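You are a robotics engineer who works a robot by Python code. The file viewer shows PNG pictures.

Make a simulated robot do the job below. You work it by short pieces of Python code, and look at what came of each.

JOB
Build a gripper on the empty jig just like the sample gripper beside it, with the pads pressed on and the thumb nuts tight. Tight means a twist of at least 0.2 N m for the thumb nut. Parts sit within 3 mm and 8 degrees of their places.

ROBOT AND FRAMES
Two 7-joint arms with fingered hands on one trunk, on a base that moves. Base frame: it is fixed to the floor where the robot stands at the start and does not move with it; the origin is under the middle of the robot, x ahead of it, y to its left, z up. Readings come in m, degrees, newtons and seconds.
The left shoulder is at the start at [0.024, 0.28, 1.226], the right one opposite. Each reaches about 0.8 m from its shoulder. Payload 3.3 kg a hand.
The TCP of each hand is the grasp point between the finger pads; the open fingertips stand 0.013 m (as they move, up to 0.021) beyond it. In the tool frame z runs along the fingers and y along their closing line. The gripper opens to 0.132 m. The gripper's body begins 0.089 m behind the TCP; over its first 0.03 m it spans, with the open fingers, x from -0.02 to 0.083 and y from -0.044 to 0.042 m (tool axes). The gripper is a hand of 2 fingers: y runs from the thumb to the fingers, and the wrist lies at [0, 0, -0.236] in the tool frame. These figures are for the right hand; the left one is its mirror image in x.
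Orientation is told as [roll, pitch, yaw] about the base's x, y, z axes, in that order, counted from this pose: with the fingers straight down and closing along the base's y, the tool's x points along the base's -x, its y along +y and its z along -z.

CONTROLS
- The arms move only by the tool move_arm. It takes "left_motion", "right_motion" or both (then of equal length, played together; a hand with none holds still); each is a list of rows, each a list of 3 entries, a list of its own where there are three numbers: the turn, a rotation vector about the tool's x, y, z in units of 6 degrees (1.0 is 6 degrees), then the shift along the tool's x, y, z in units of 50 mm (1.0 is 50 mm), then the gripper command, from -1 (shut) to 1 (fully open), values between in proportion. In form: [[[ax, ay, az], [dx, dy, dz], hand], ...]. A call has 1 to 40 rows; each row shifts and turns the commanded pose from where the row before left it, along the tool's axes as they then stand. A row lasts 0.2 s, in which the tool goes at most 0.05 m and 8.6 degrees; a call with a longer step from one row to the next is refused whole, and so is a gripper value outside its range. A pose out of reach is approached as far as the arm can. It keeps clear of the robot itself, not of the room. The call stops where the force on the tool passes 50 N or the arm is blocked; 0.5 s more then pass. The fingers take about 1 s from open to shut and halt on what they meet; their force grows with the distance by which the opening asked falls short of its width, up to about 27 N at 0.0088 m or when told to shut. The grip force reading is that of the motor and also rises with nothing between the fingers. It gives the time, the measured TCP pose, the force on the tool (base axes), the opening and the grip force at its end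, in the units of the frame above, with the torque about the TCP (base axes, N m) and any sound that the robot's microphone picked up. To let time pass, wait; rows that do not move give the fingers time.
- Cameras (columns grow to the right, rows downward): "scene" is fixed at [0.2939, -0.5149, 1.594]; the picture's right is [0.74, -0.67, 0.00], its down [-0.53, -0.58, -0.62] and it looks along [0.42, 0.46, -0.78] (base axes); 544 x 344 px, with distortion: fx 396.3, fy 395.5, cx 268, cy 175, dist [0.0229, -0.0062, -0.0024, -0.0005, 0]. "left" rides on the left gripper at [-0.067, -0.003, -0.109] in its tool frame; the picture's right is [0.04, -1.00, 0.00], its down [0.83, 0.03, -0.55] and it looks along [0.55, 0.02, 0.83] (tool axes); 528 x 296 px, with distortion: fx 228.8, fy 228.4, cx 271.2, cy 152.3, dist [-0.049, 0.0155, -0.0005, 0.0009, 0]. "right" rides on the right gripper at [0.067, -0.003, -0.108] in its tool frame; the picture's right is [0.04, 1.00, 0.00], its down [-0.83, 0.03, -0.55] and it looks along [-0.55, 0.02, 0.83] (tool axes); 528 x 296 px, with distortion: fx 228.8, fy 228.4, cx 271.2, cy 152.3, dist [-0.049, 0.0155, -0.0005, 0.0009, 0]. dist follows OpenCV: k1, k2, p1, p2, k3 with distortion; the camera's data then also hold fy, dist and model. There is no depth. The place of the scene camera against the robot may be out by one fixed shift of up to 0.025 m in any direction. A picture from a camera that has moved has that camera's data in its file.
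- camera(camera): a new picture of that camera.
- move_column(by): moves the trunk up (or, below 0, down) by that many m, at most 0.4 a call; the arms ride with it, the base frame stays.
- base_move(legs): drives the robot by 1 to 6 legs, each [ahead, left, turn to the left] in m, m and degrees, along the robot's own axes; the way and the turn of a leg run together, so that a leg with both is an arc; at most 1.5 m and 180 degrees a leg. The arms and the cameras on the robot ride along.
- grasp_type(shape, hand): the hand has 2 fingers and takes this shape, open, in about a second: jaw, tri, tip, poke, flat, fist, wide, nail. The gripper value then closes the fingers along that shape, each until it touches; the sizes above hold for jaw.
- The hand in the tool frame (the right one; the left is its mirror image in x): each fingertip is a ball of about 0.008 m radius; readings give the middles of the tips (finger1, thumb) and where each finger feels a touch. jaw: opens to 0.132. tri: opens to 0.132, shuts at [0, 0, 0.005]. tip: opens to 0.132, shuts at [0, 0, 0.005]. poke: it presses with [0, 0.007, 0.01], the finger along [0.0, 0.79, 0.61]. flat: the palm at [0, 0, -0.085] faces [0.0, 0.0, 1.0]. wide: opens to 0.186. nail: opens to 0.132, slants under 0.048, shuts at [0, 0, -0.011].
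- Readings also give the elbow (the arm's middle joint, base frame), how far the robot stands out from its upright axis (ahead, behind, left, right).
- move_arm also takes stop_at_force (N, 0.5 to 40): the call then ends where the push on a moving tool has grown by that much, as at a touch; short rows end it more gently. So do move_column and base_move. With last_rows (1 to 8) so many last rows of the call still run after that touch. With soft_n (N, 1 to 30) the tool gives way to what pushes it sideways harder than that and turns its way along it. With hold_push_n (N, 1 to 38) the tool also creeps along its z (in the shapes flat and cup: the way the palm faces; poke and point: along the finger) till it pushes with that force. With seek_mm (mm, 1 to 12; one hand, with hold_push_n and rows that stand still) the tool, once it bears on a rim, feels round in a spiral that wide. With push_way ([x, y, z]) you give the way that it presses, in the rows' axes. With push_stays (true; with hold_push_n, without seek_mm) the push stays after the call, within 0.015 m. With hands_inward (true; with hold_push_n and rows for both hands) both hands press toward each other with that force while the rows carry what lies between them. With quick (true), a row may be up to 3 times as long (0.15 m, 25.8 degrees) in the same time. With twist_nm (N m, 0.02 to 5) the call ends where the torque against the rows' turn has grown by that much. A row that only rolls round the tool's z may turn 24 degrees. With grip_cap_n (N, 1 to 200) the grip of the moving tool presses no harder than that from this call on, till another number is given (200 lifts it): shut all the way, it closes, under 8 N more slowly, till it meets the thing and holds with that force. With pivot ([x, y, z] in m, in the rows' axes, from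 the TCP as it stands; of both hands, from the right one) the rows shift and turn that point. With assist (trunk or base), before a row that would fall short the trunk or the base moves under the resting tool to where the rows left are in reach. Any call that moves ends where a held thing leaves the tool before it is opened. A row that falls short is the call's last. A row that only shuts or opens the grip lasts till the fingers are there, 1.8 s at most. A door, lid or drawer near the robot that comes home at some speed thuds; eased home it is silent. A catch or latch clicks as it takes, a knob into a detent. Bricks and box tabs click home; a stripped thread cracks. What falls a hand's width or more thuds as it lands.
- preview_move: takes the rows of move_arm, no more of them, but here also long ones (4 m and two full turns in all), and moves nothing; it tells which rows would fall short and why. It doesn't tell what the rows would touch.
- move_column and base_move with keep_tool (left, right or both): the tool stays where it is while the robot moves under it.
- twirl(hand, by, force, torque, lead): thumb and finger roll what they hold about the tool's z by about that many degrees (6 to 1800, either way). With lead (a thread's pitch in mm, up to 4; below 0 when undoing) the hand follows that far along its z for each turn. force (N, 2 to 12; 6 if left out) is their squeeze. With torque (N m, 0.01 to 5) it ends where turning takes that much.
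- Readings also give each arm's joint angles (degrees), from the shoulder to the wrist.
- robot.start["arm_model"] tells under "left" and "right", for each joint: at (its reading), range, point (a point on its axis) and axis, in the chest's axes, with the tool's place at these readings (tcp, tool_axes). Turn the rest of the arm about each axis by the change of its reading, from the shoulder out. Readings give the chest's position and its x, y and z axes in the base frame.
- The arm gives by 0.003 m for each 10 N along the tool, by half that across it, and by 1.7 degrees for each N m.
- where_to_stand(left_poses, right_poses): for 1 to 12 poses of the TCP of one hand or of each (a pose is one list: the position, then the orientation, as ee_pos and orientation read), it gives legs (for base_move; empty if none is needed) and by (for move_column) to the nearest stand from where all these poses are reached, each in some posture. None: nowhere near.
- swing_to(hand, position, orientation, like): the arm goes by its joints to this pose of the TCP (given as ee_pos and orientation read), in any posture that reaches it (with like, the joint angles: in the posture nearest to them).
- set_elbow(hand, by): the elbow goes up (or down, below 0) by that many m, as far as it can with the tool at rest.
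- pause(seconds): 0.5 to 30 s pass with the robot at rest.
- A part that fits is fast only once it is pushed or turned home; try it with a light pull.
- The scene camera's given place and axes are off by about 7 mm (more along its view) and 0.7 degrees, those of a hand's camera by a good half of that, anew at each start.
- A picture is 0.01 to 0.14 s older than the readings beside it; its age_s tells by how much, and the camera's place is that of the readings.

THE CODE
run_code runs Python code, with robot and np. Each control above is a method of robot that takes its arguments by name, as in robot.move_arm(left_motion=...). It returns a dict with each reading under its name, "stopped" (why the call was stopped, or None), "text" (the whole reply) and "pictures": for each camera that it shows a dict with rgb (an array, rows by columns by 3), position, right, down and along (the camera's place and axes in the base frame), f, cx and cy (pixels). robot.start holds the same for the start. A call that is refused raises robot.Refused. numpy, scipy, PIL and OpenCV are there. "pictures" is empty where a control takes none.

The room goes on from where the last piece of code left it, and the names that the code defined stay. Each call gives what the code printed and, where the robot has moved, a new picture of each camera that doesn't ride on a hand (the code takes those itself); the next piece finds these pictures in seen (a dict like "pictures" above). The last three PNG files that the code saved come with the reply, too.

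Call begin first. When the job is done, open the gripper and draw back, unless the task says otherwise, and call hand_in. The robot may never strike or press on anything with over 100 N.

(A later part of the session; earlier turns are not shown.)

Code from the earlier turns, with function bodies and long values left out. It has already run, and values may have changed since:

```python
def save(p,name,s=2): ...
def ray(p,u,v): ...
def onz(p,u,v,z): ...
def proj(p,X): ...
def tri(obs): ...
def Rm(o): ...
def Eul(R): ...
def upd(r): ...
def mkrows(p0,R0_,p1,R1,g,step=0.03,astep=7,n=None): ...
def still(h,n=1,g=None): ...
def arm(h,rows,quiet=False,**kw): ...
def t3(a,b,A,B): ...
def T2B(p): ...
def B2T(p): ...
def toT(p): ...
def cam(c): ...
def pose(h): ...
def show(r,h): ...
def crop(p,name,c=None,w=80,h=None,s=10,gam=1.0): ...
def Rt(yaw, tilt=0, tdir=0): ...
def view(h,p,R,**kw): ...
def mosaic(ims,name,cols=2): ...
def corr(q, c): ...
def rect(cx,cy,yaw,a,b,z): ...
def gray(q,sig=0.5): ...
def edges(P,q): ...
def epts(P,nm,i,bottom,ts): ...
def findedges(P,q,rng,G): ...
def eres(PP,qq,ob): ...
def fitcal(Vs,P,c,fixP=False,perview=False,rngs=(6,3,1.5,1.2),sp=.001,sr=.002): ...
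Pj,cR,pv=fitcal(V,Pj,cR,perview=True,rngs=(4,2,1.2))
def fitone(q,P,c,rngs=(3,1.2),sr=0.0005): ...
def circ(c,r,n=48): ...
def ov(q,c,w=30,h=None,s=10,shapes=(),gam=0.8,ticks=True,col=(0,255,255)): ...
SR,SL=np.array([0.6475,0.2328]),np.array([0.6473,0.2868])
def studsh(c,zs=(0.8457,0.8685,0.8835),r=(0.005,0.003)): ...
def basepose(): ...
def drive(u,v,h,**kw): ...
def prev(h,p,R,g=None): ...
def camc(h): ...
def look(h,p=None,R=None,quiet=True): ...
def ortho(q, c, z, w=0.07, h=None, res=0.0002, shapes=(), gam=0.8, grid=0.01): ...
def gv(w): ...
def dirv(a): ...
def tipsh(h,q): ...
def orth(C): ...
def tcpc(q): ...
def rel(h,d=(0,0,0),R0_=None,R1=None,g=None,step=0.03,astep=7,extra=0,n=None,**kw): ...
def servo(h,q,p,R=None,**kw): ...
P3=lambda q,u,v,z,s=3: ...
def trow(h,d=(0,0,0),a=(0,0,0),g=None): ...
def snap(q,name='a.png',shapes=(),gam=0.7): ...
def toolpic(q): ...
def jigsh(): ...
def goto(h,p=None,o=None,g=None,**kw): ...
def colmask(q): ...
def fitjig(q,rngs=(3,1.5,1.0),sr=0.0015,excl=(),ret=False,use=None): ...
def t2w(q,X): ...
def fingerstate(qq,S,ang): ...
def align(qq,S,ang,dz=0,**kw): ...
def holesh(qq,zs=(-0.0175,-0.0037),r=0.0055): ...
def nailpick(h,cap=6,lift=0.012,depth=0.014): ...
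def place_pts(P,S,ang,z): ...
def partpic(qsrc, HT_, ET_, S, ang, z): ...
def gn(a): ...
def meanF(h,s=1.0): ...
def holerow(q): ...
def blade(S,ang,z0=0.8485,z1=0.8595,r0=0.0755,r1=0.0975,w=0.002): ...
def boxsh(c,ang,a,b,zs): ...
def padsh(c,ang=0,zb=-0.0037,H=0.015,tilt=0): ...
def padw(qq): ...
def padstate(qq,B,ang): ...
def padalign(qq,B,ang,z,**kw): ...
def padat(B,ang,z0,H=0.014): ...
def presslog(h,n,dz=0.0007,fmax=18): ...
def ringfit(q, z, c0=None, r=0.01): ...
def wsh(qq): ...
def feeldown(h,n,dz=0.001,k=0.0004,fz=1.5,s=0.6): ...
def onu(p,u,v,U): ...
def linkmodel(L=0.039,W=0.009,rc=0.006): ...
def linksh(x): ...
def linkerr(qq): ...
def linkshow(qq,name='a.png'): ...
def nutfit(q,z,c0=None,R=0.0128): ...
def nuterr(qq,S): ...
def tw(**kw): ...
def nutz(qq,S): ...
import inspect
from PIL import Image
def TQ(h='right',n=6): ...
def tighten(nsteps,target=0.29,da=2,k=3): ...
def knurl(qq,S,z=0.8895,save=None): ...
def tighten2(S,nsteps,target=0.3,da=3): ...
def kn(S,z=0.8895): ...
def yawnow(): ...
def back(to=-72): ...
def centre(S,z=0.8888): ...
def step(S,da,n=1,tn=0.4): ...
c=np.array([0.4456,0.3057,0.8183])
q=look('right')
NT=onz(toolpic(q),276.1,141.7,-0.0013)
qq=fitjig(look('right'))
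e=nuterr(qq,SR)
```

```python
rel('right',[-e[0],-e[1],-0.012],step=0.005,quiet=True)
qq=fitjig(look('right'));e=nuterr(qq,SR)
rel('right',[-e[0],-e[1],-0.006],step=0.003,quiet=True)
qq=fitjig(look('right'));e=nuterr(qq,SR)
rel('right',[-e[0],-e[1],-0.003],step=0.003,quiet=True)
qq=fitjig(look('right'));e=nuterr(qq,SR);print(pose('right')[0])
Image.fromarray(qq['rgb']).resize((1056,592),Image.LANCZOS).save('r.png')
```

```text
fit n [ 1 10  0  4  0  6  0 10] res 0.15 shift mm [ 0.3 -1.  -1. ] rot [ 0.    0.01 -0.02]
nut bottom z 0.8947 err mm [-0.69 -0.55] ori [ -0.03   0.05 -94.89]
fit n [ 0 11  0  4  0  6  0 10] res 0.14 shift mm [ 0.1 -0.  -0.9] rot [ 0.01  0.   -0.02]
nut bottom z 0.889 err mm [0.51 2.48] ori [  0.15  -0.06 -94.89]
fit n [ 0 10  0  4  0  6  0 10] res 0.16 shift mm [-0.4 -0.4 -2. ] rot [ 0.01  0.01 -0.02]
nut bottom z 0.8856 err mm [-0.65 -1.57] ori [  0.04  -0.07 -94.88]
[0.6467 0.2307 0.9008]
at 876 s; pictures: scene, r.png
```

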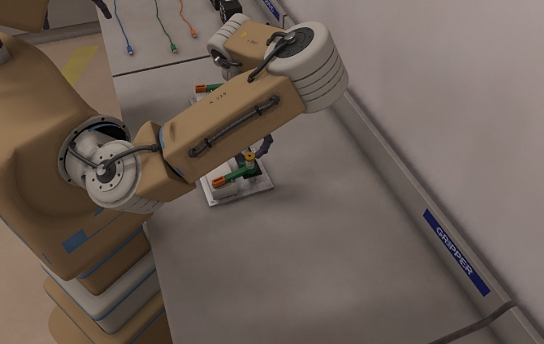

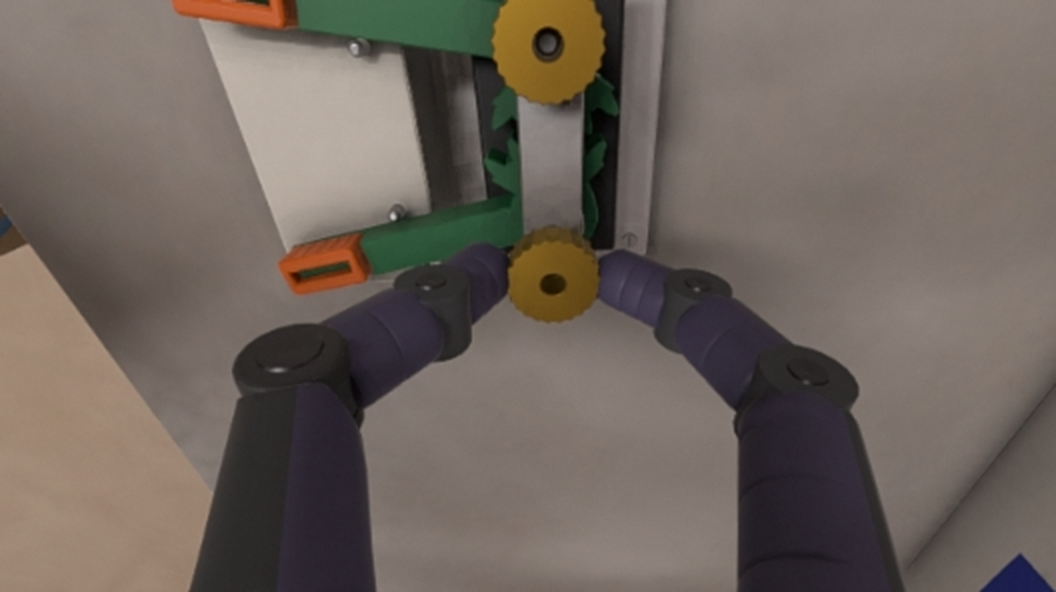

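```python
for i in range(5):
    if np.linalg.norm(e)<0.0005: break
    rel('right',[-0.65*e[0],-0.65*e[1],0],n=2,quiet=True)
    qq=fitjig(look('right'));e=nuterr(qq,SR)
print(pose('right')[0],meanF('right'))
```

```text
fit n [ 0 10  0  4  0  6  0 10] res 0.15 shift mm [ 0.5 -0.   0.1] rot [ 0.01  0.01 -0.01]
nut bottom z 0.8848 err mm [-0.1  -0.06] ori [ -0.03  -0.04 -94.87]
[0.6465 0.2316 0.9009] [ 0.0856 -0.192  -0.31  ]
at 878 s; pictures: scene
```

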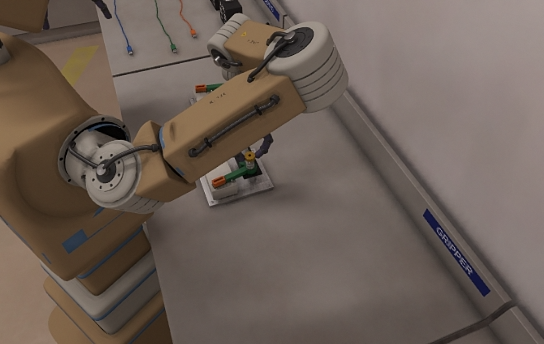

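```python
r=rel('right',[0,0,-0.005],step=0.001,stop_at_force=2)
qq=fitjig(look('right'));e=nuterr(qq,SR)
print(meanF('right'))
Image.fromarray(qq['rgb']).crop((235,105,315,175)).resize((800,700),Image.BICUBIC).save('o.png')
```

```text
t=879.2 right P [0.6473 0.2313 0.8945] O [  0.2   0.  -95. ] F [ 0.7  1.  -0.2] T [0.03 0.04 0.  ] open 0.023 gf 5.9 | stop: None {'right_touch': [[-0.0003, 0.0138, 0.0034], [0.0002, -0.0119, 0.0048]], "right joints allow a turn about the tool's z of": [320.0, -20.0]}
fit n [ 0 11  0  4  0  6  0 10] res 0.08 shift mm [ 0.7 -0.  -0.5] rot [ 0. -0.  0.]
nut bottom z 0.8804 err mm [0.45 0.1 ] ori [  0.04   0.05 -94.74]
[-0.2681 -0.0831 -0.67  ]
at 881 s; pictures: scene, o.png
```

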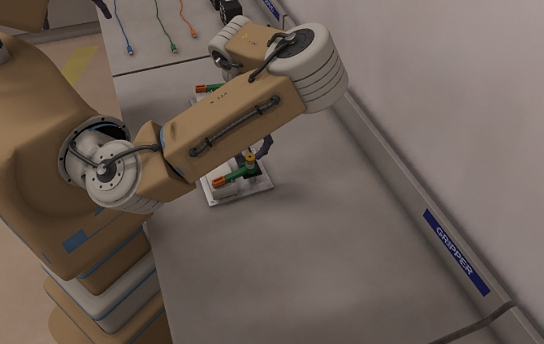

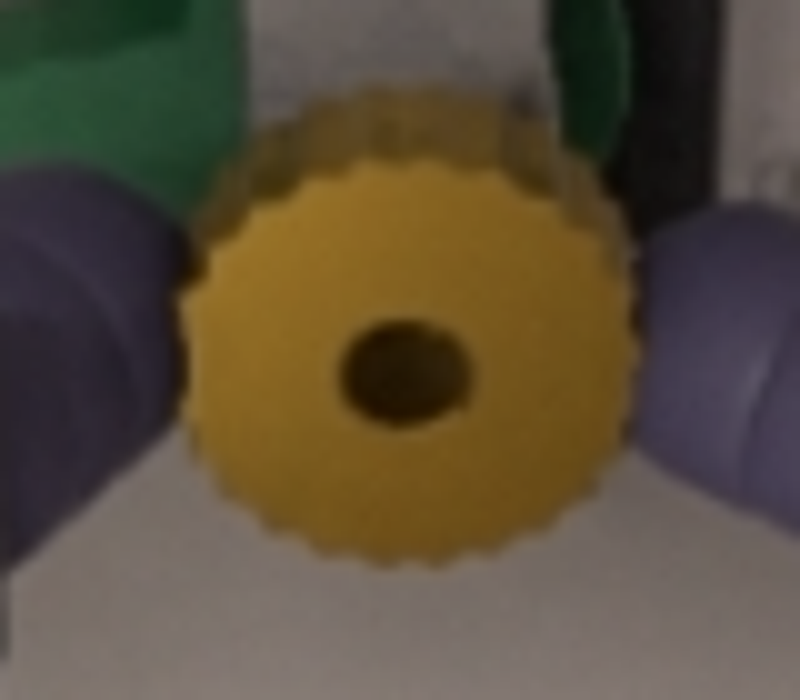

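```python
feeldown('right',7,dz=0.001,fz=1.5)
qq=fitjig(look('right'));e=nuterr(qq,SR);nutz(qq,SR);print(tcpc(qq)[0])
Image.fromarray(qq['rgb']).crop((235,105,315,175)).resize((800,700),Image.BICUBIC).save('o.png')
```

```text
F [-0.03  0.32 -0.28] P [0.6471 0.2312 0.8945]
F [-0.49  0.75 -0.38] P [0.6483 0.233  0.8928]
F [ 0.71  1.62 -0.32] P [0.647  0.2301 0.8929]
F [-0.23 -1.62  0.57] P [0.6479 0.2321 0.893 ]
F [ 1.55 -0.06  2.29] P [0.6475 0.2315 0.8925]
fit n [ 0 10  0  4  0  6  0 10] res 0.08 shift mm [-0.4 -0.  -0.5] rot [ 0.   -0.   -0.01]
nut bottom z 0.8774 err mm [-0.06  0.62] ori [  0.16   0.02 -94.78]
nut top z 0.8931 side err mm 0.04
[0.6462 0.2333 0.8924]
at 886 s; pictures: scene, o.png
```

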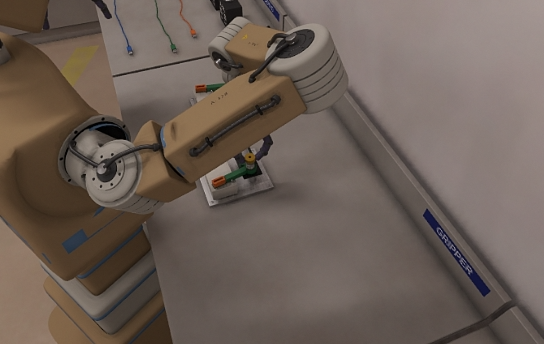

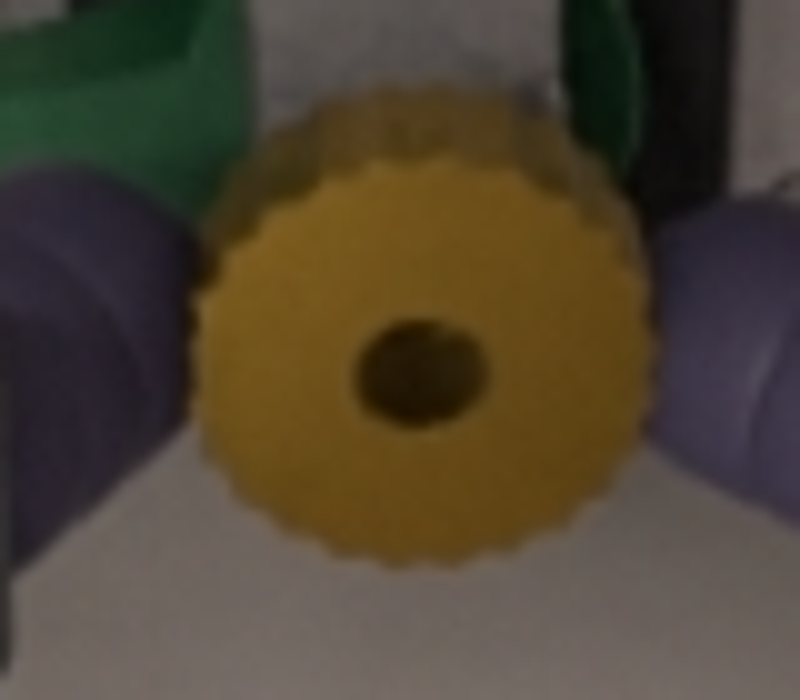

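```python
tp=toolpic(qq)
def onx(p,u,v,x):
    o,d=ray(p,u,v);return o+d*(x-o[0])/d[0]
# from the picture with opening 0.039 (double size px): knuckle caps and tips
for nm,(u,v),x in [('f tip',(640,278),0),('f knuckle',(722,285),0.010),('th tip',(453,267),0),('th knuckle',(392,279),0.010),('f k2',(835,377),0.012),('th k2',(250,360),0.012)]:
    print(nm,onx(tp,u/2-.25,v/2-.25,x))
```

```text
f tip [0.     0.0258 0.0041]
f knuckle [ 0.01    0.0402 -0.0152]
th tip [ 0.     -0.0267  0.0064]
th knuckle [ 0.01   -0.0359 -0.0181]
f k2 [ 0.012   0.0485 -0.0488]
th k2 [ 0.012  -0.0509 -0.0493]
at 886 s; pictures: none, as the robot has not moved
```

```python
r=tw(by=720,force=6,torque=0.08,lead=1.0)
qq=fitjig(look('right'));nutz(qq,SR);print(tcpc(qq)[0])
Image.fromarray(qq['rgb']).resize((1056,592),Image.LANCZOS).save('r.png')
```

```text
t=925.5 right P [0.6488 0.2321 0.8894] O [ 0.2 -0.1 84.5] F [0.8 0.5 0.5] T [-0.   -0.02 -0.01] open 0.031 gf 0.1 | stop: None {'left_mean force': [-0.26, 0.08, 0.19], 'right_mean force': [0.06, -0.06, -0.12], 'fingers rolled': 720.0, 'strokes': 5}
fit n [14  4  0  0  9  0  0  8] res 0.14 shift mm [ 0.1 -0.5 -0.4] rot [-0.    0.01 -0.15]
nut top z 0.8917 side err mm 0.36
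[0.6476 0.2321 0.8899]
at 926 s; pictures: scene, r.png
```

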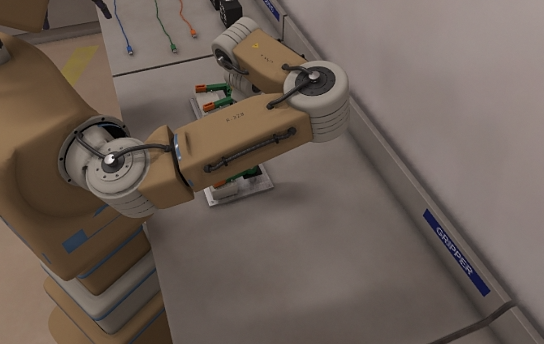

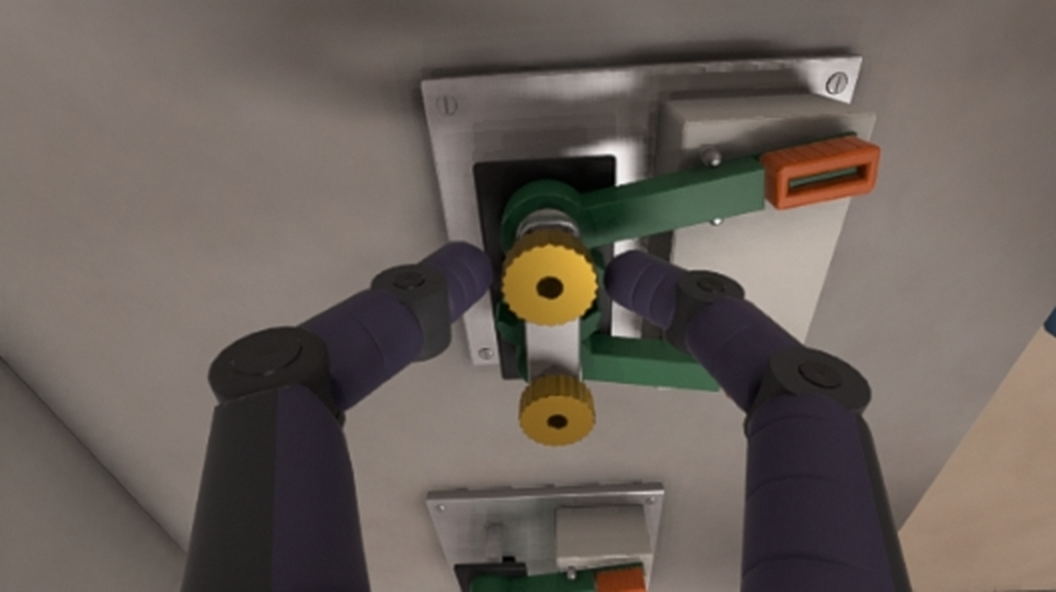

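```python
servo('right',qq,[SR[0],SR[1],0.8912],quiet=True)
qq=fitjig(look('right'));print(tcpc(qq)[0])
r=tw(by=720,force=6,torque=0.08,lead=1.0)
qq=fitjig(look('right'));nutz(qq,SR);print(tcpc(qq)[0])
Image.fromarray(qq['rgb']).resize((1056,592),Image.LANCZOS).save('r.png')
```

```text
servo d(mm) [-0.1  0.7  1.3]
fit n [14  4  0  0  7  1  0  8] res 0.14 shift mm [-0.2 -1.1 -1. ] rot [ 0.    0.01 -0.04]
[0.6473 0.2322 0.8904]
t=975.9 right P [0.648  0.2326 0.8865] O [-0.4 -0.2 83.6] F [ 0.3  0.4 -0.7] T [ 0.03 -0.01  0.04] open 0.0336 gf 0.0 | stop: None {'left_mean force': [0.05, 0.04, 0.0], 'right_mean force': [0.03, -0.07, 0.04], 'fingers rolled': 720.0, 'strokes': 6}
fit n [14  4  0  0  8  0  0  8] res 0.08 shift mm [-0.6 -0.6  0.3] rot [-0.    0.01 -0.09]
nut top z 0.8897 side err mm 0.21
[0.6471 0.2325 0.8879]
at 976 s; pictures: scene, r.png
```

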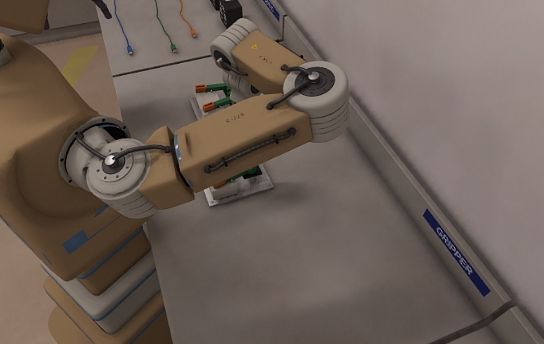

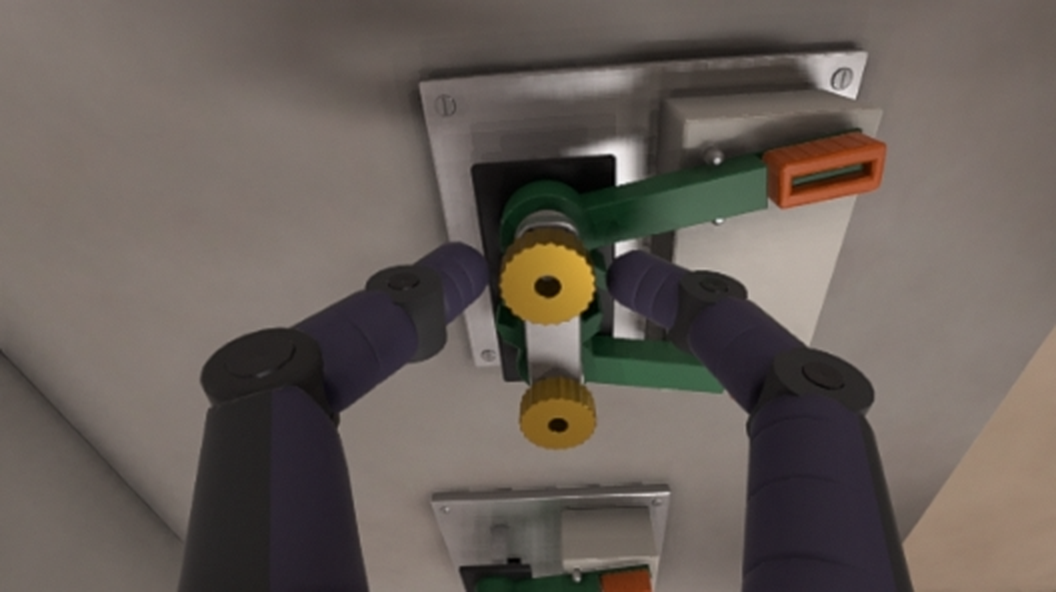

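```python
servo('right',qq,[SR[0],SR[1],0.8902],quiet=True)
qq=fitjig(look('right'));print(tcpc(qq)[0])
r=tw(by=360,force=6,torque=0.08,lead=1.0)
qq=fitjig(look('right'));nutz(qq,SR);print(tcpc(qq)[0],kn(SR))
Image.fromarray(qq['rgb']).resize((1056,592),Image.LANCZOS).save('r.png')
```

```text
servo d(mm) [0.4 0.3 2.3]
fit n [14  4  0  0  8  1  0  8] res 0.13 shift mm [ 0.5 -0.  -0.5] rot [-0.01  0.01 -0.07]
[0.6469 0.2324 0.8907]
t=989.4 right P [0.6481 0.2324 0.8887] O [ 0.3  0.2 67.2] F [ 0.4  0.8 -1.5] T [0.04 0.01 0.01] open 0.0295 gf 0.0 | stop: the twist at the wrist rose to the torque asked for {'left_mean force': [0.08, 0.19, -0.02], 'right_mean force': [0.29, -0.28, 0.07], 'fingers rolled': 17.0, 'strokes': 2}
fit n [14  3  0  0  7  2  0 10] res 0.15 shift mm [-0.7 -0.3 -1.1] rot [ 0.    0.01 -0.04]
nut top z 0.8896 side err mm 0.09
[0.6469 0.2325 0.8903] 10.4
at 990 s; pictures: scene, r.png
```

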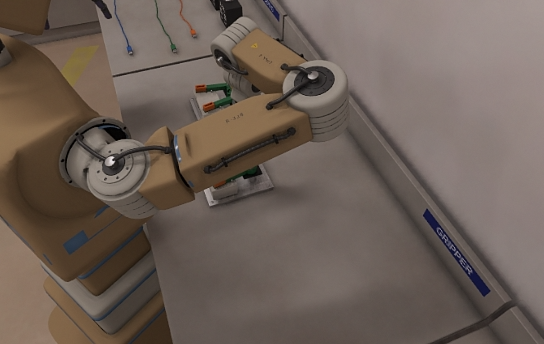

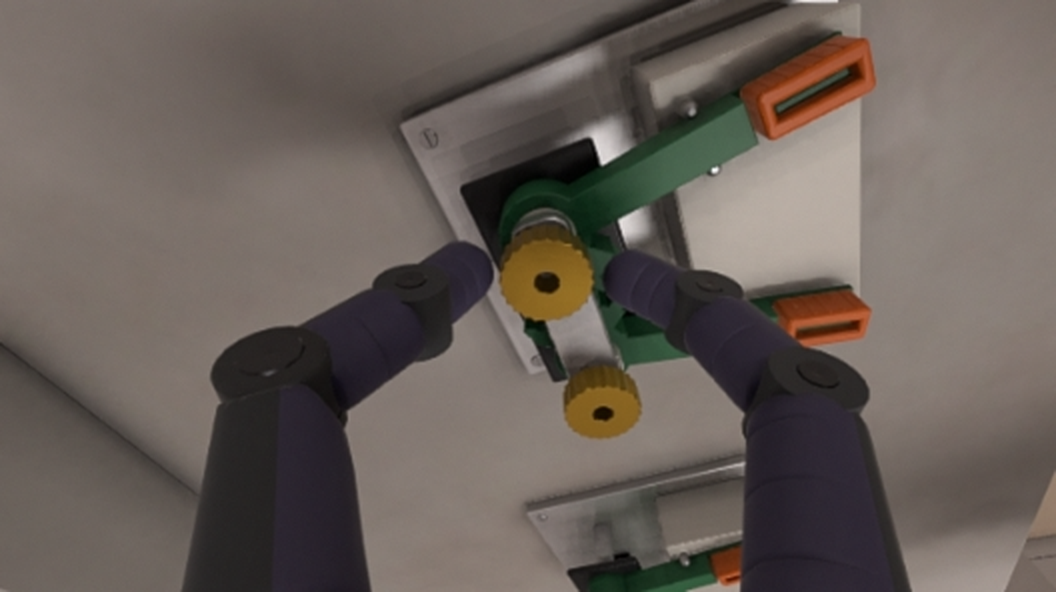

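```python
def back(to,op=0.033):
    arm('right',still('right',4,gv(op)),quiet=True)
    d=yawnow()-to;d=(d+180)%360-180;n=int(abs(d)/10)+1
    arm('right',[trow('right',a=(0,0,d/n))]*n,quiet=True)
back(118);centre(SR,0.8885)
print('knurl',kn(SR))
r=arm('right',still('right',6,-1),grip_cap_n=200)
print(TQ(n=2)[0],kn(SR))
for i in range(9):
    if step(SR,2.5,2)>0.30: break
```

```text
fit n [14  6  0  0  7  1  0  5] res 0.12 shift mm [ 0.6 -0.7 -1.2] rot [ 0.    0.01 -0.11]
servo d(mm) [ 0.3  0.8 -1.6]
fit n [14  6  0  0  7  0  0  4] res 0.14 shift mm [-0.4 -0.5 -1.6] rot [ 0.01  0.   -0.02]
centre [0.6476 0.2329 0.8886]
knurl 10.6
t=995.8 right P [0.6483 0.2332 0.886 ] O [  0.2  -0.2 118.3] F [-0.2  2.9  0.6] T [0.   0.02 0.  ] open 0.0218 gf 27.6 | stop: None {'left_mean force': [0.09, 0.16, -0.07], 'right_mean force': [0.28, 1.25, 0.11], 'right_touch': [[0.0004, 0.0141, 0.0045], [0.0005, -0.0118, 0.0041]], "right joints allow a turn about the tool's z of": [170.0, -170.0]}
[-0.0099  0.0391 -0.025 ] 10.9
yaw 113.4 Tz 0.11 0.100 [0.03 0.01] F [1.  5.  0.1] knurl 9.3 [[0.0012, 0.0131, 0.0032], [0.0013, -0.0115, 0.0039]] 0.0216 26.9 None {}
yaw 108.6 Tz 0.16 0.127 [0.01 0.03] F [ 1.1  4.9 -0. ] knurl 5.9 [[0.0016, 0.0136, 0.0047], [0.0014, -0.0115, 0.0044]] 0.0214 26.3 None {}
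yaw 103.2 Tz 0.15 0.113 [0.01 0.04] F [ 1.2  4.2 -0.1] knurl 1.6 [[0.0015, 0.0128, 0.0045], [0.0023, -0.0119, 0.0039]] 0.0212 26.7 None {}
yaw 98.7 Tz 0.12 0.157 [0.01 0.04] F [0.6 3.  0.1] knurl 13.9 [[0.0012, 0.0131, 0.0045], [0.0019, -0.0121, 0.0041]] 0.0212 26.6 None {}
yaw 93.5 Tz 0.14 0.117 [0.01 0.01] F [ 0.8  2.3 -0.1] knurl 13.8 [[0.0004, 0.0129, 0.0041], [0.0, -0.0117, 0.0042]] 0.0213 27.1 None {}
yaw 88.6 Tz 0.13 0.147 [0.01 0.  ] F [2.7 1.8 0.1] knurl 11.3 [[0.0007, 0.0122, 0.0041], [0.0003, -0.0125, 0.0036]] 0.0213 27.3 None {}
yaw 83.4 Tz 0.18 0.157 [ 0.01 -0.01] F [3.3 1.6 0.2] knurl 7.2 [[0.0006, 0.0133, 0.0036], [-0.0001, -0.012, 0.0038]] 0.0213 27.0 None {}
yaw 78.5 Tz 0.14 0.157 [ 0.01 -0.02] F [ 5.   2.3 -0.1] knurl 2.3 [[0.0001, 0.013, 0.004], [-0.0006, -0.0118, 0.004]] 0.0213 26.9 None {}
yaw 73.7 Tz 0.19 0.203 [0.02 0.  ] F [ 5.   2.1 -0.2] knurl 13.5 [[0.0003, 0.0132, 0.0039], [0.0006, -0.0123, 0.0035]] 0.0213 27.0 None {}
at 1017 s; pictures: scene
```

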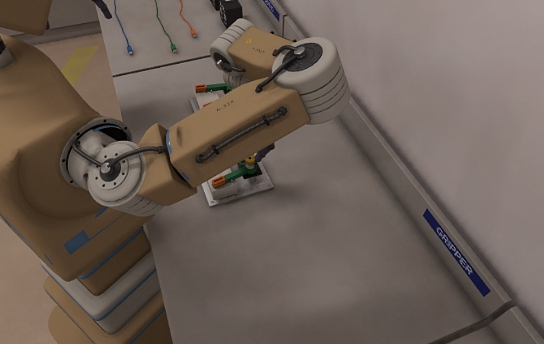

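```python
back(115);centre(SR,0.8885)
print('knurl',kn(SR))
r=arm('right',still('right',6,-1),grip_cap_n=200)
print(TQ(n=2)[0],kn(SR))
for i in range(9):
    if step(SR,2.5,2)>0.30: break
```

```text
fit n [14  6  0  0  6  0  0  3] res 0.1 shift mm [ 0.1 -1.3 -1.3] rot [ 0.01  0.01 -0.05]
centre [0.6472 0.2328 0.8882]
knurl 14.5
t=1023.2 right P [0.6482 0.2316 0.8875] O [  0.2   0.2 113.8] F [1.  1.  0.2] T [-0.05  0.02 -0.08] open 0.0215 gf 27.4 | stop: None {'left_mean force': [-0.17, 0.1, -0.08], 'right_mean force': [0.34, 0.01, 0.0], 'right_touch': [[0.001, 0.013, 0.0049], [-0.0006, -0.0131, 0.0043]], "right joints allow a turn about the tool's z of": [170.0, -180.0]}
[ 0.0215  0.0137 -0.085 ] 0.3
yaw 109.4 Tz 0.06 0.050 [0.01 0.01] F [ 1.5 -0.1 -3.2] knurl 14.6 [[0.0002, 0.0127, 0.0051], [0.0005, -0.0119, 0.0037]] 0.0214 27.4 None {}
yaw 104.8 Tz 0.19 0.157 [0.01 0.01] F [-1.4  0.1 -3.5] knurl 13.4 [[-0.0006, 0.0126, 0.0051], [0.0002, -0.0119, 0.0041]] 0.0211 27.2 None {}
yaw 99.6 Tz 0.20 0.190 [-0.   -0.02] F [ 2.4  1.  -0. ] knurl 9.7 [[-0.0003, 0.0131, 0.0055], [-0.0002, -0.0121, 0.0045]] 0.0212 26.9 None {}
yaw 94.5 Tz 0.17 0.200 [-0.   -0.02] F [ 2.  -0.  -0.3] knurl 5.1 [[0.0001, 0.0131, 0.0052], [0.0007, -0.0114, 0.0039]] 0.0212 27.0 None {}
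yaw 89.7 Tz 0.23 0.220 [-0.01  0.  ] F [ 1.6 -0.1  0.3] knurl 1.3 [[-0.0003, 0.0125, 0.003], [-0.0002, -0.0114, 0.0044]] 0.0212 27.3 None {}
yaw 84.7 Tz 0.24 0.233 [-0.   -0.02] F [ 1.5 -0.3  0. ] knurl 13.6 [[-0.0005, 0.0126, 0.0047], [0.0, -0.0119, 0.0049]] 0.0211 26.7 None {}
yaw 79.9 Tz 0.25 0.253 [-0.01 -0.02] F [ 2.3 -0.2 -0.3] knurl 9.4 [[0.0003, 0.0132, 0.0037], [0.0003, -0.0128, 0.0039]] 0.0211 26.9 None {}
yaw 74.9 Tz 0.23 0.200 [-0.01  0.01] F [ 1.3 -1.9 -0.1] knurl 4.4 [[-0.0009, 0.0127, 0.0042], [-0.0003, -0.0112, 0.0042]] 0.0211 26.8 None {}
yaw 69.8 Tz 0.27 0.270 [0. 0.] F [ 2.2 -0.8 -0.2] knurl 0.8 [[0.0008, 0.0127, 0.004], [0.0009, -0.0124, 0.0041]] 0.0211 27.3 None {}
at 1045 s; pictures: scene
```

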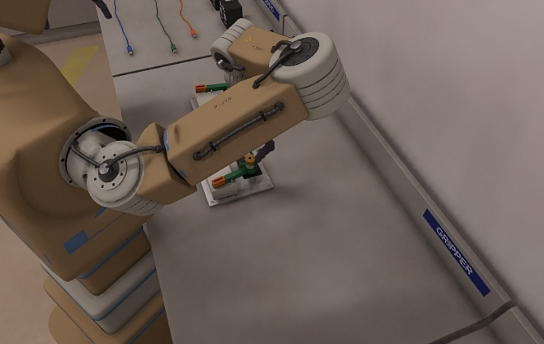

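```python
back(115);centre(SR,0.8885)
print('knurl',kn(SR))
r=arm('right',still('right',6,-1),grip_cap_n=200)
print(TQ(n=2)[0],kn(SR))
for i in range(9):
    if step(SR,2.5,2)>0.315: break
```

```text
fit n [14  6  0  0  7  0  0  3] res 0.1 shift mm [ 0.1 -0.2 -1.1] rot [ 0.    0.   -0.01]
servo d(mm) [ 0.5 -1.7  0. ]
fit n [14  6  0  0  7  0  0  4] res 0.15 shift mm [-0.3 -1.2 -0.1] rot [ 0.01  0.01 -0.08]
servo d(mm) [-0.3  0.8 -0.1]
fit n [14  6  0  0  7  0  0  3] res 0.17 shift mm [ 0.2 -0.1 -1.1] rot [ 0.01  0.01 -0.05]
centre [0.6477 0.2332 0.8882]
knurl 1.1
t=1052.4 right P [0.649  0.2334 0.8865] O [  0.1   0.  114.8] F [0.8 1.3 0.6] T [ 0.02 -0.02 -0.06] open 0.0222 gf 27.1 | stop: None {'left_mean force': [-0.18, -0.09, -0.01], 'right_mean force': [0.21, 0.21, 0.03], 'right_touch': [[0.0007, 0.012, 0.004], [-0.0005, -0.0121, 0.0041]], "right joints allow a turn about the tool's z of": [170.0, -180.0]}
[ 0.015   0.0166 -0.095 ] 0.4
yaw 110.2 Tz 0.07 0.090 [0.02 0.02] F [ 1.9  0.1 -0.4] knurl 0.5 [[0.0011, 0.013, 0.0034], [0.0001, -0.0119, 0.0032]] 0.0219 27.4 None {}
yaw 105.4 Tz 0.22 0.177 [0.02 0.01] F [ 1.8  0.9 -0.1] knurl 0.2 [[0.0003, 0.0126, 0.0042], [-0.0008, -0.0117, 0.0037]] 0.0218 26.7 None {}
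yaw 100.6 Tz 0.26 0.253 [-0.    0.01] F [1.6 1.3 0.3] knurl 14.8 [[-0.0003, 0.0132, 0.0037], [-0.0008, -0.0115, 0.0041]] 0.0218 27.4 None {}
yaw 95.4 Tz 0.28 0.273 [0.   0.02] F [ 1.5  2.1 -0.3] knurl 11.3 [[-0.0006, 0.0132, 0.0032], [0.001, -0.0121, 0.0042]] 0.022 26.8 None {}
yaw 90.4 Tz 0.29 0.290 [0.01 0.01] F [ 1.1  2.  -0.2] knurl 7.5 [[-0.0004, 0.0131, 0.0053], [0.0009, -0.0126, 0.0041]] 0.0219 27.1 None {}
yaw 85.2 Tz 0.32 0.310 [-0. -0.] F [2.4 2.1 0.1] knurl 2.8 [[-0.0009, 0.0135, 0.004], [0.0005, -0.0127, 0.0045]] 0.022 27.4 None {}
yaw 80.6 Tz 0.35 0.347 [ 0.01 -0.  ] F [3.4 1.6 0. ] knurl 14.1 [[-0.0007, 0.0135, 0.0053], [0.001, -0.0121, 0.0036]] 0.022 27.2 None {}
at 1069 s; pictures: scene
```

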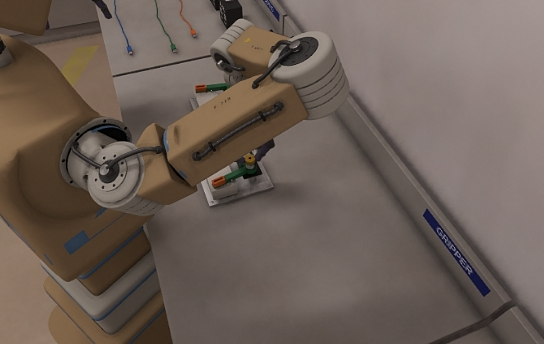

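```python
arm('right',[trow('right',a=(0,0,-1))],quiet=True)
r=arm('right',still('right',4,gv(0.036)))
print('knurl R',kn(SR))
rel('right',[0,0,0.03],quiet=True)
goto('right',[SL[0],SL[1],0.918],Rt(112),quiet=True)
qq=fitjig(look('right'));servo('right',qq,[SL[0],SL[1],0.900],quiet=True)
qq=fitjig(look('right'));servo('right',qq,[SL[0],SL[1],0.8888],stop_at_force=4)
centre(SL,0.8885)
print('knurl L',kn(SL))
q=camc('right');Image.fromarray(q['rgb']).resize((1056,592),Image.LANCZOS).save('r.png')
```

```text
t=1070.5 right P [0.648  0.2323 0.8877] O [ 0.3  0.  80.6] F [ 0.   0.  -1.4] T [ 0.02 -0.02 -0.01] open 0.0378 gf 0.0 | stop: None {'left_mean force': [-0.2, 0.03, 0.08], 'right_mean force': [1.2, 0.35, -0.57], "right joints allow a turn about the tool's z of": [130.0, -210.0]}
knurl R 14.7
fit n [ 0 10  3  2  9  6  0  9] res 0.12 shift mm [ 0.8 -0.1 -0.2] rot [-0.    0.03 -0.14]
servo d(mm) [  2.3  -3.7 -19.5]
fit n [ 2 11  4  1 10  7  6  8] res 0.15 shift mm [ 0.3 -0.4 -0.4] rot [-0.01  0.01 -0.06]
servo d(mm) [  1.2   0.  -10.8]
t=1076.3 right P [0.6497 0.2855 0.8891] O [  0.2   0.  112.2] F [-0.2 -0.7 -0.4] T [-0.    0.01  0.02] open 0.0378 gf 0.0 | stop: None {"right joints allow a turn about the tool's z of": [170.0, -180.0]}
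fit n [ 3 11  3  1  8  6  6  8] res 0.14 shift mm [ 0.4 -0.1 -0.6] rot [-0.01  0.03 -0.16]
servo d(mm) [-1.5  0.4 -0.1]
fit n [ 3 12  2  0  9  6  6  8] res 0.15 shift mm [-0.1 -0.1  0.2] rot [-0.02  0.03 -0.15]
centre [0.6475 0.2866 0.8881]
knurl L 8.2
at 1078 s; pictures: scene, r.png
```

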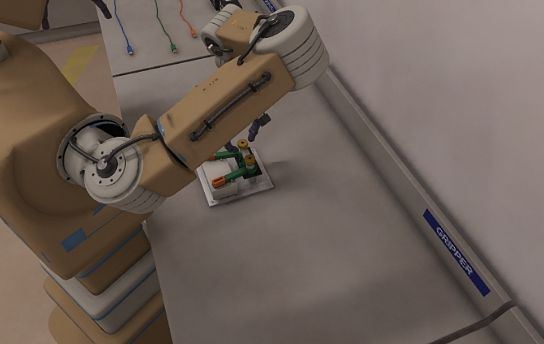

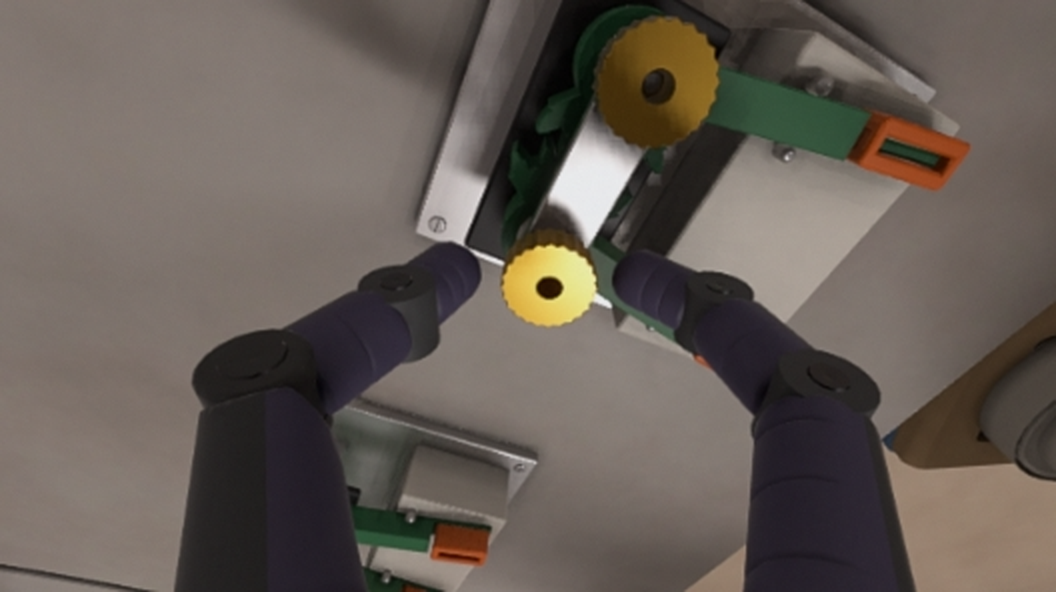

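```python
r=arm('right',still('right',6,-1),grip_cap_n=200)
print(TQ(n=2)[0],kn(SL))
for i in range(10):
    if step(SL,2,2)>0.30: break
```

```text
t=1080.1 right P [0.6486 0.2866 0.8869] O [  0.2   0.  112.2] F [-0.4  0.4  0.1] T [ 0.01 -0.01  0.02] open 0.0229 gf 27.3 | stop: None {'left_mean force': [-0.06, -0.05, -0.06], 'right_mean force': [0.22, 0.08, -0.12], 'right_touch': [[-0.0004, 0.0118, 0.0043], [0.0, -0.0122, 0.0034]], "right joints allow a turn about the tool's z of": [170.0, -180.0]}
[-0.0111  0.001   0.005 ] 8.2
yaw 108.6 Tz 0.16 0.150 [-0.02 -0.01] F [ 2.1 -1.   0.2] knurl 7.8 [[-0.0002, 0.0128, 0.0047], [-0.0003, -0.0121, 0.0033]] 0.0229 26.8 None {}
yaw 104.9 Tz 0.25 0.257 [-0.01  0.01] F [-0.6 -0.8 -0.4] knurl 7.4 [[-0.001, 0.0134, 0.0044], [0.0011, -0.0125, 0.0047]] 0.0228 27.6 None {}
yaw 100.7 Tz 0.29 0.243 [-0.    0.01] F [-0.1 -3.2 -0.2] knurl 3.5 [[-0.0011, 0.0133, 0.0049], [0.001, -0.0115, 0.0035]] 0.0229 26.8 None {}
yaw 96.7 Tz 0.32 0.330 [-0.01  0.02] F [ 0.2 -1.4  0.4] knurl 0.8 [[-0.001, 0.013, 0.0031], [0.0013, -0.0125, 0.0035]] 0.0225 26.9 None {}
at 1090 s; pictures: scene
```

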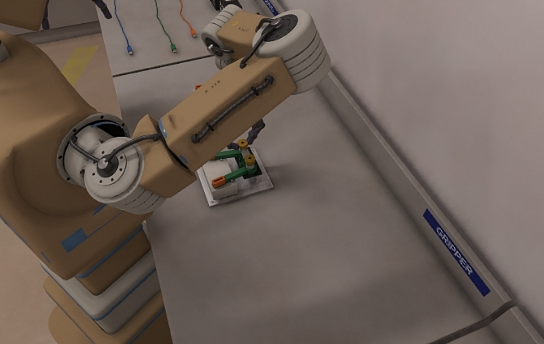

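```python
step(SL,2,2)
arm('right',[trow('right',a=(0,0,-1))],quiet=True)
r=arm('right',still('right',4,gv(0.04)))
print('knurl L',kn(SL))
rel('right',[0,0,0.05],quiet=True)
arm('right',still('right',5,1),quiet=True)
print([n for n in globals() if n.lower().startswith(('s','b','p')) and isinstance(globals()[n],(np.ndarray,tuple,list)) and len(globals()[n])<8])
print(Pj)
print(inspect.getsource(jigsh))
```

```text
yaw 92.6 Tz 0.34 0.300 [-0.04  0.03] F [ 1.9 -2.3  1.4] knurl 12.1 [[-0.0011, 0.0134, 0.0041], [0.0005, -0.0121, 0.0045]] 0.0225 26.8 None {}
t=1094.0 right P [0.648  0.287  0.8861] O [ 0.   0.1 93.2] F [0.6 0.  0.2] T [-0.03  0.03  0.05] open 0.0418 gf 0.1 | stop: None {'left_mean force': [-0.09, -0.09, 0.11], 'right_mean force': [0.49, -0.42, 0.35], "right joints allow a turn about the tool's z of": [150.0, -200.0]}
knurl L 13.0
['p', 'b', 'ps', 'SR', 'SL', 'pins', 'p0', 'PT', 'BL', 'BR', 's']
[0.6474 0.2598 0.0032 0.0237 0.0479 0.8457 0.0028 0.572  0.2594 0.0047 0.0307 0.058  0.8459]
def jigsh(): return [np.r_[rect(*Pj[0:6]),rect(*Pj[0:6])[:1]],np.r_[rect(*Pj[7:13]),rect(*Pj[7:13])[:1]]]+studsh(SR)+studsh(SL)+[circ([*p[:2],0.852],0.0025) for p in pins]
at 1097 s; pictures: scene
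```

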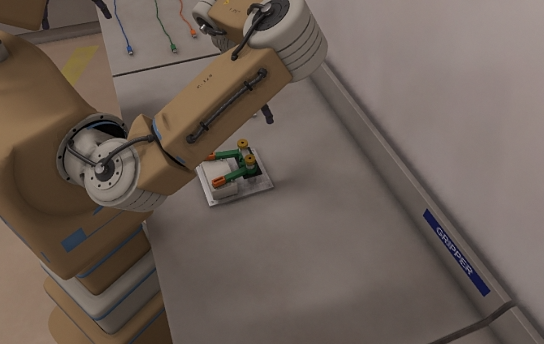

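```python
V={}
V['m90']=look('right',[0.61,0.26,0.945],Rt(90))
print(prev('right',[0.61,0.505,0.945],Rt(90)))
V['s90']=look('right',[0.61,0.505,0.945],Rt(90))
Image.fromarray(np.vstack([V['m90']['rgb'],V['s90']['rgb']])).resize((1056,1184),Image.LANCZOS).save('r.png')
Image.fromarray(np.hstack([ortho(V['m90'],[0.61,0.26],0.86,w=0.075,h=0.085,res=0.00025),ortho(V['s90'],[0.61,0.505],0.86,w=0.075,h=0.085,res=0.00025)])).save('o.png')
```

```text
right hand would fall short: row 6 (row 6: the arm would meet the robot's body; short by 0.041 m and 0.0 degrees; no clear posture reaches the last pose from here; it does with the base 0.1 m ahead and 0.0 to the left; it does with the tool turned by [14.0, 6.0, 0.0] degrees about the base axes; with assist the robot looks for a place from which the rows are in reach)
right fingertips at the last pose, as now bent (base frame): [[0.684, 0.277, 0.943], [0.822, 0.223, 0.943]]
Traceback (most recent call last):
  File "code140", line 4, in <module>
    V['s90']=look('right',[0.61,0.505,0.945],Rt(90))
             ~~~~^^^^^^^^^^^^^^^^^^^^^^^^^^^^^^^^^^^
  File "code24", line 13, in look
    if p is not None or R is not None: goto(h,p,R,quiet=quiet)
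                                       ~~~~^^^^^^^^^^^^^^^^^^^
  File "code31", line 4, in goto
    r=_goto2(h,p,o,g,**kw)
  File "code24", line 10, in goto
    if 'every row is in reach' not in t: raise RuntimeError(t)
                                         ^^^^^^^^^^^^^^^^^^^^^
RuntimeError: right hand would fall short: row 8, 9 (row 8: the arm would meet the robot's body; short by 0.017 m and 0.0 degrees; no clear posture reaches the last pose from here; it does with the base 0.071 m ahead and 0.071 to the left; it does with the tool turned by [14.0, 6.0, 0.0] degrees about the base axes; with assist the robot looks for a place from which the rows are in reach)
right fingertips at the last pose, as now bent (base frame): [[0.684, 0.277, 0.943], [0.822, 0.223, 0.943]]
at 1098 s; pictures: scene
```

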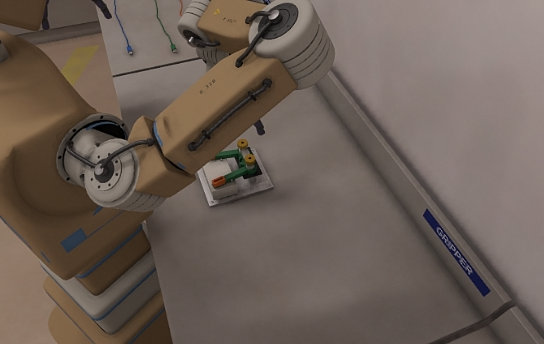

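```python
V['m90']=look('right',[0.61,0.205,0.945],Rt(90))
V['s90']=look('right',[0.61,0.45,0.945],Rt(90))
Image.fromarray(np.vstack([V['m90']['rgb'],V['s90']['rgb']])).resize((1056,1184),Image.LANCZOS).save('r.png')
Image.fromarray(np.hstack([ortho(V['m90'],[0.61,0.26],0.86,w=0.075,h=0.085,res=0.00025),ortho(V['s90'],[0.61,0.505],0.86,w=0.075,h=0.085,res=0.00025)])).save('o.png')
```

```text
at 1103 s; pictures: scene, r.png, o.png
```

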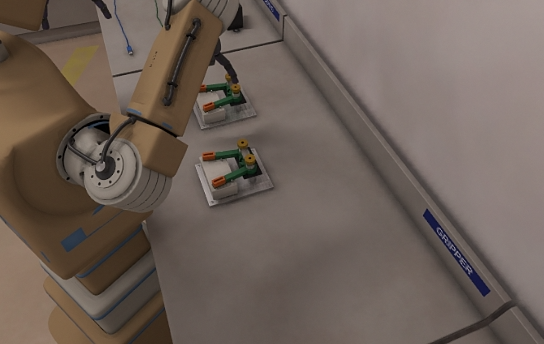

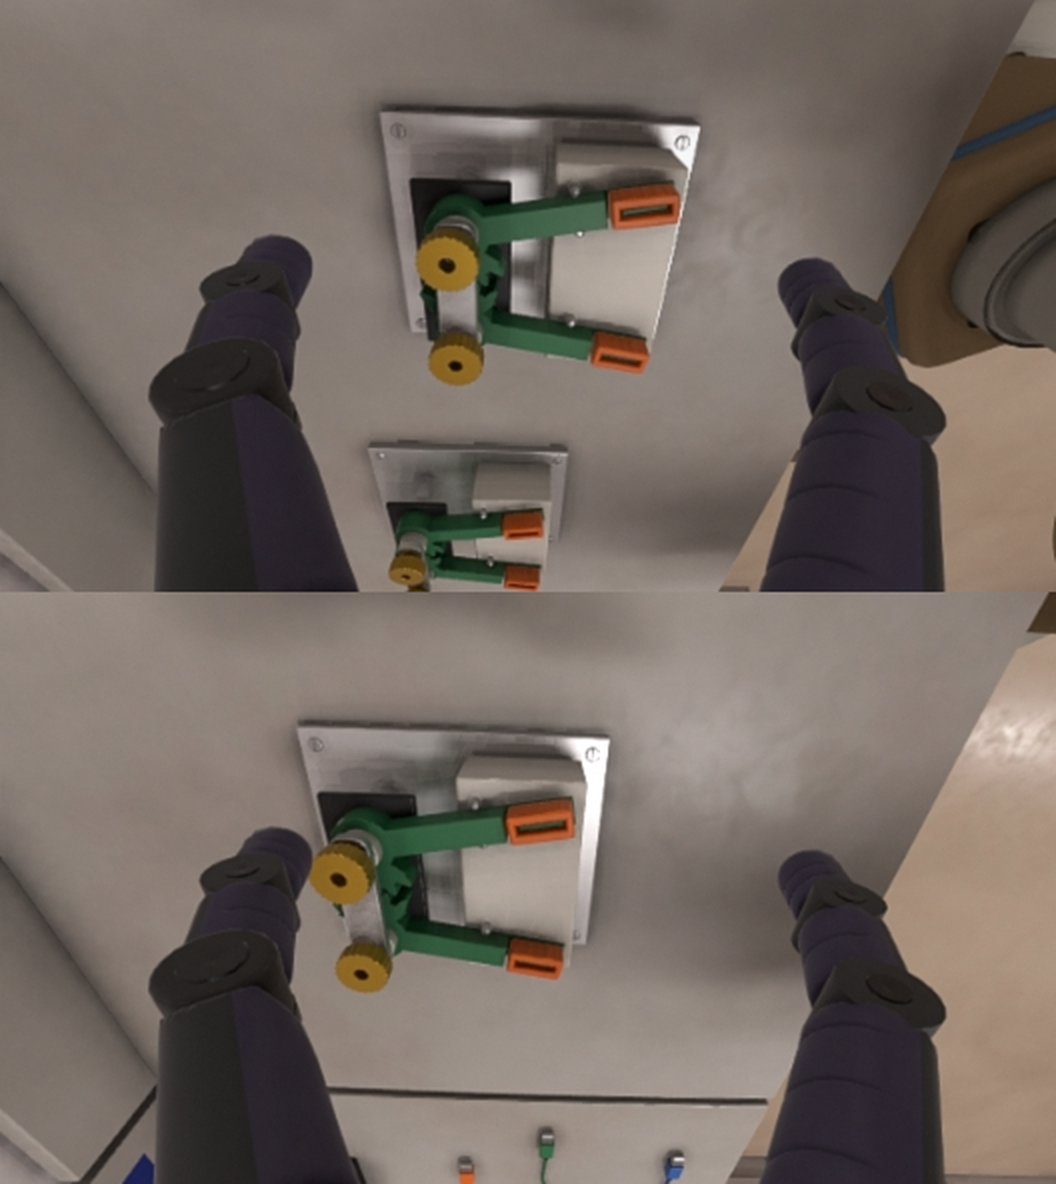

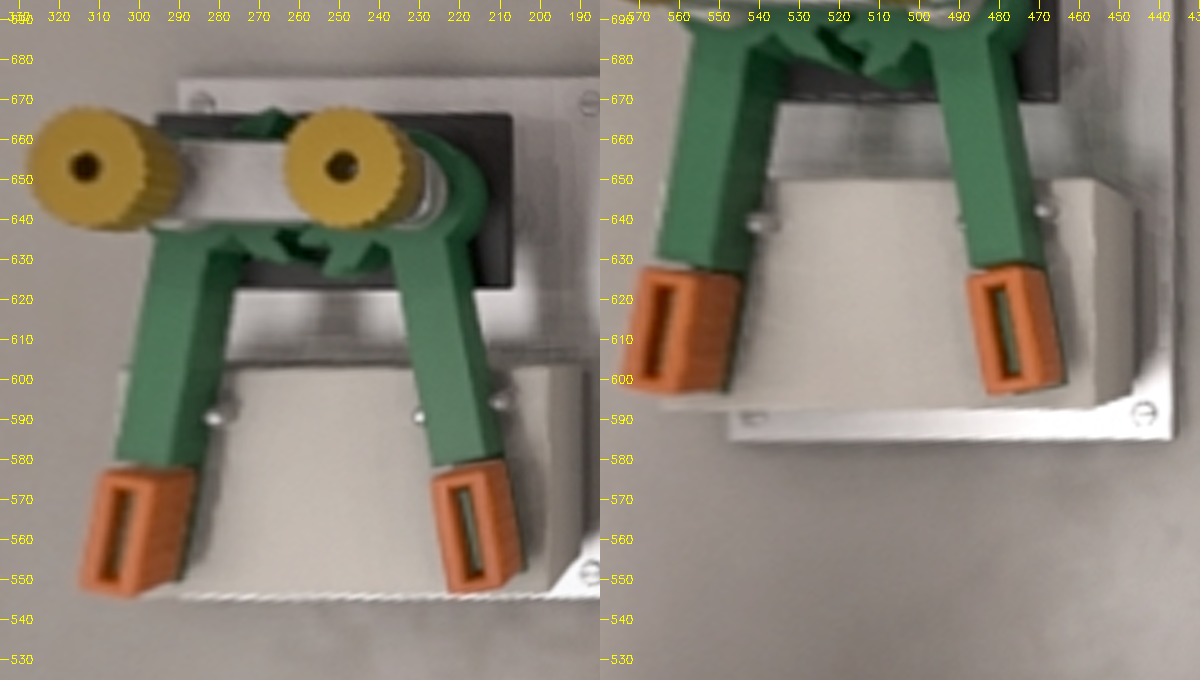

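```python
OFF=np.array([0.047,0.254,0])
V['s90']=look('right',np.array([0.61,0.205,0.945])+OFF,Rt(90))
Pside=np.array([0.61,0.165,0.935]);Rs=Rt(90,25,90)
V['sS']=look('right',Pside+OFF,Rs)
V['mS']=look('right',Pside,Rs)
def crop(q,box,k): 
    a=Image.fromarray(q['rgb']).crop(box);return np.array(a.resize((a.width*k,a.height*k),Image.BICUBIC))
Image.fromarray(np.hstack([crop(V[n],(185,45,360,205),4) for n in ('m90','s90')])).save('r.png')
Image.fromarray(np.vstack([V['mS']['rgb'],V['sS']['rgb']])).resize((1056,1184),Image.LANCZOS).save('o.png')
```

```text
Traceback (most recent call last):
  File "code142", line 5, in <module>
    V['mS']=look('right',Pside,Rs)
            ~~~~^^^^^^^^^^^^^^^^^^
  File "code24", line 13, in look
    if p is not None or R is not None: goto(h,p,R,quiet=quiet)
                                       ~~~~^^^^^^^^^^^^^^^^^^^
  File "code31", line 4, in goto
    r=_goto2(h,p,o,g,**kw)
  File "code24", line 10, in goto
    if 'every row is in reach' not in t: raise RuntimeError(t)
                                         ^^^^^^^^^^^^^^^^^^^^^
RuntimeError: right hand would fall short: row 8, 9 (row 8: joint 3, 4 at its end (1 is at the shoulder); short by 0.029 m and 0.0 degrees; the last pose is in reach with the trunk moved by 0.1 m; with assist the robot looks for a place from which the rows are in reach)
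right fingertips at the last pose, as now bent (base frame): [[0.562, -0.038, 0.931], [0.7, -0.091, 0.931]]
at 1106 s; pictures: scene
```

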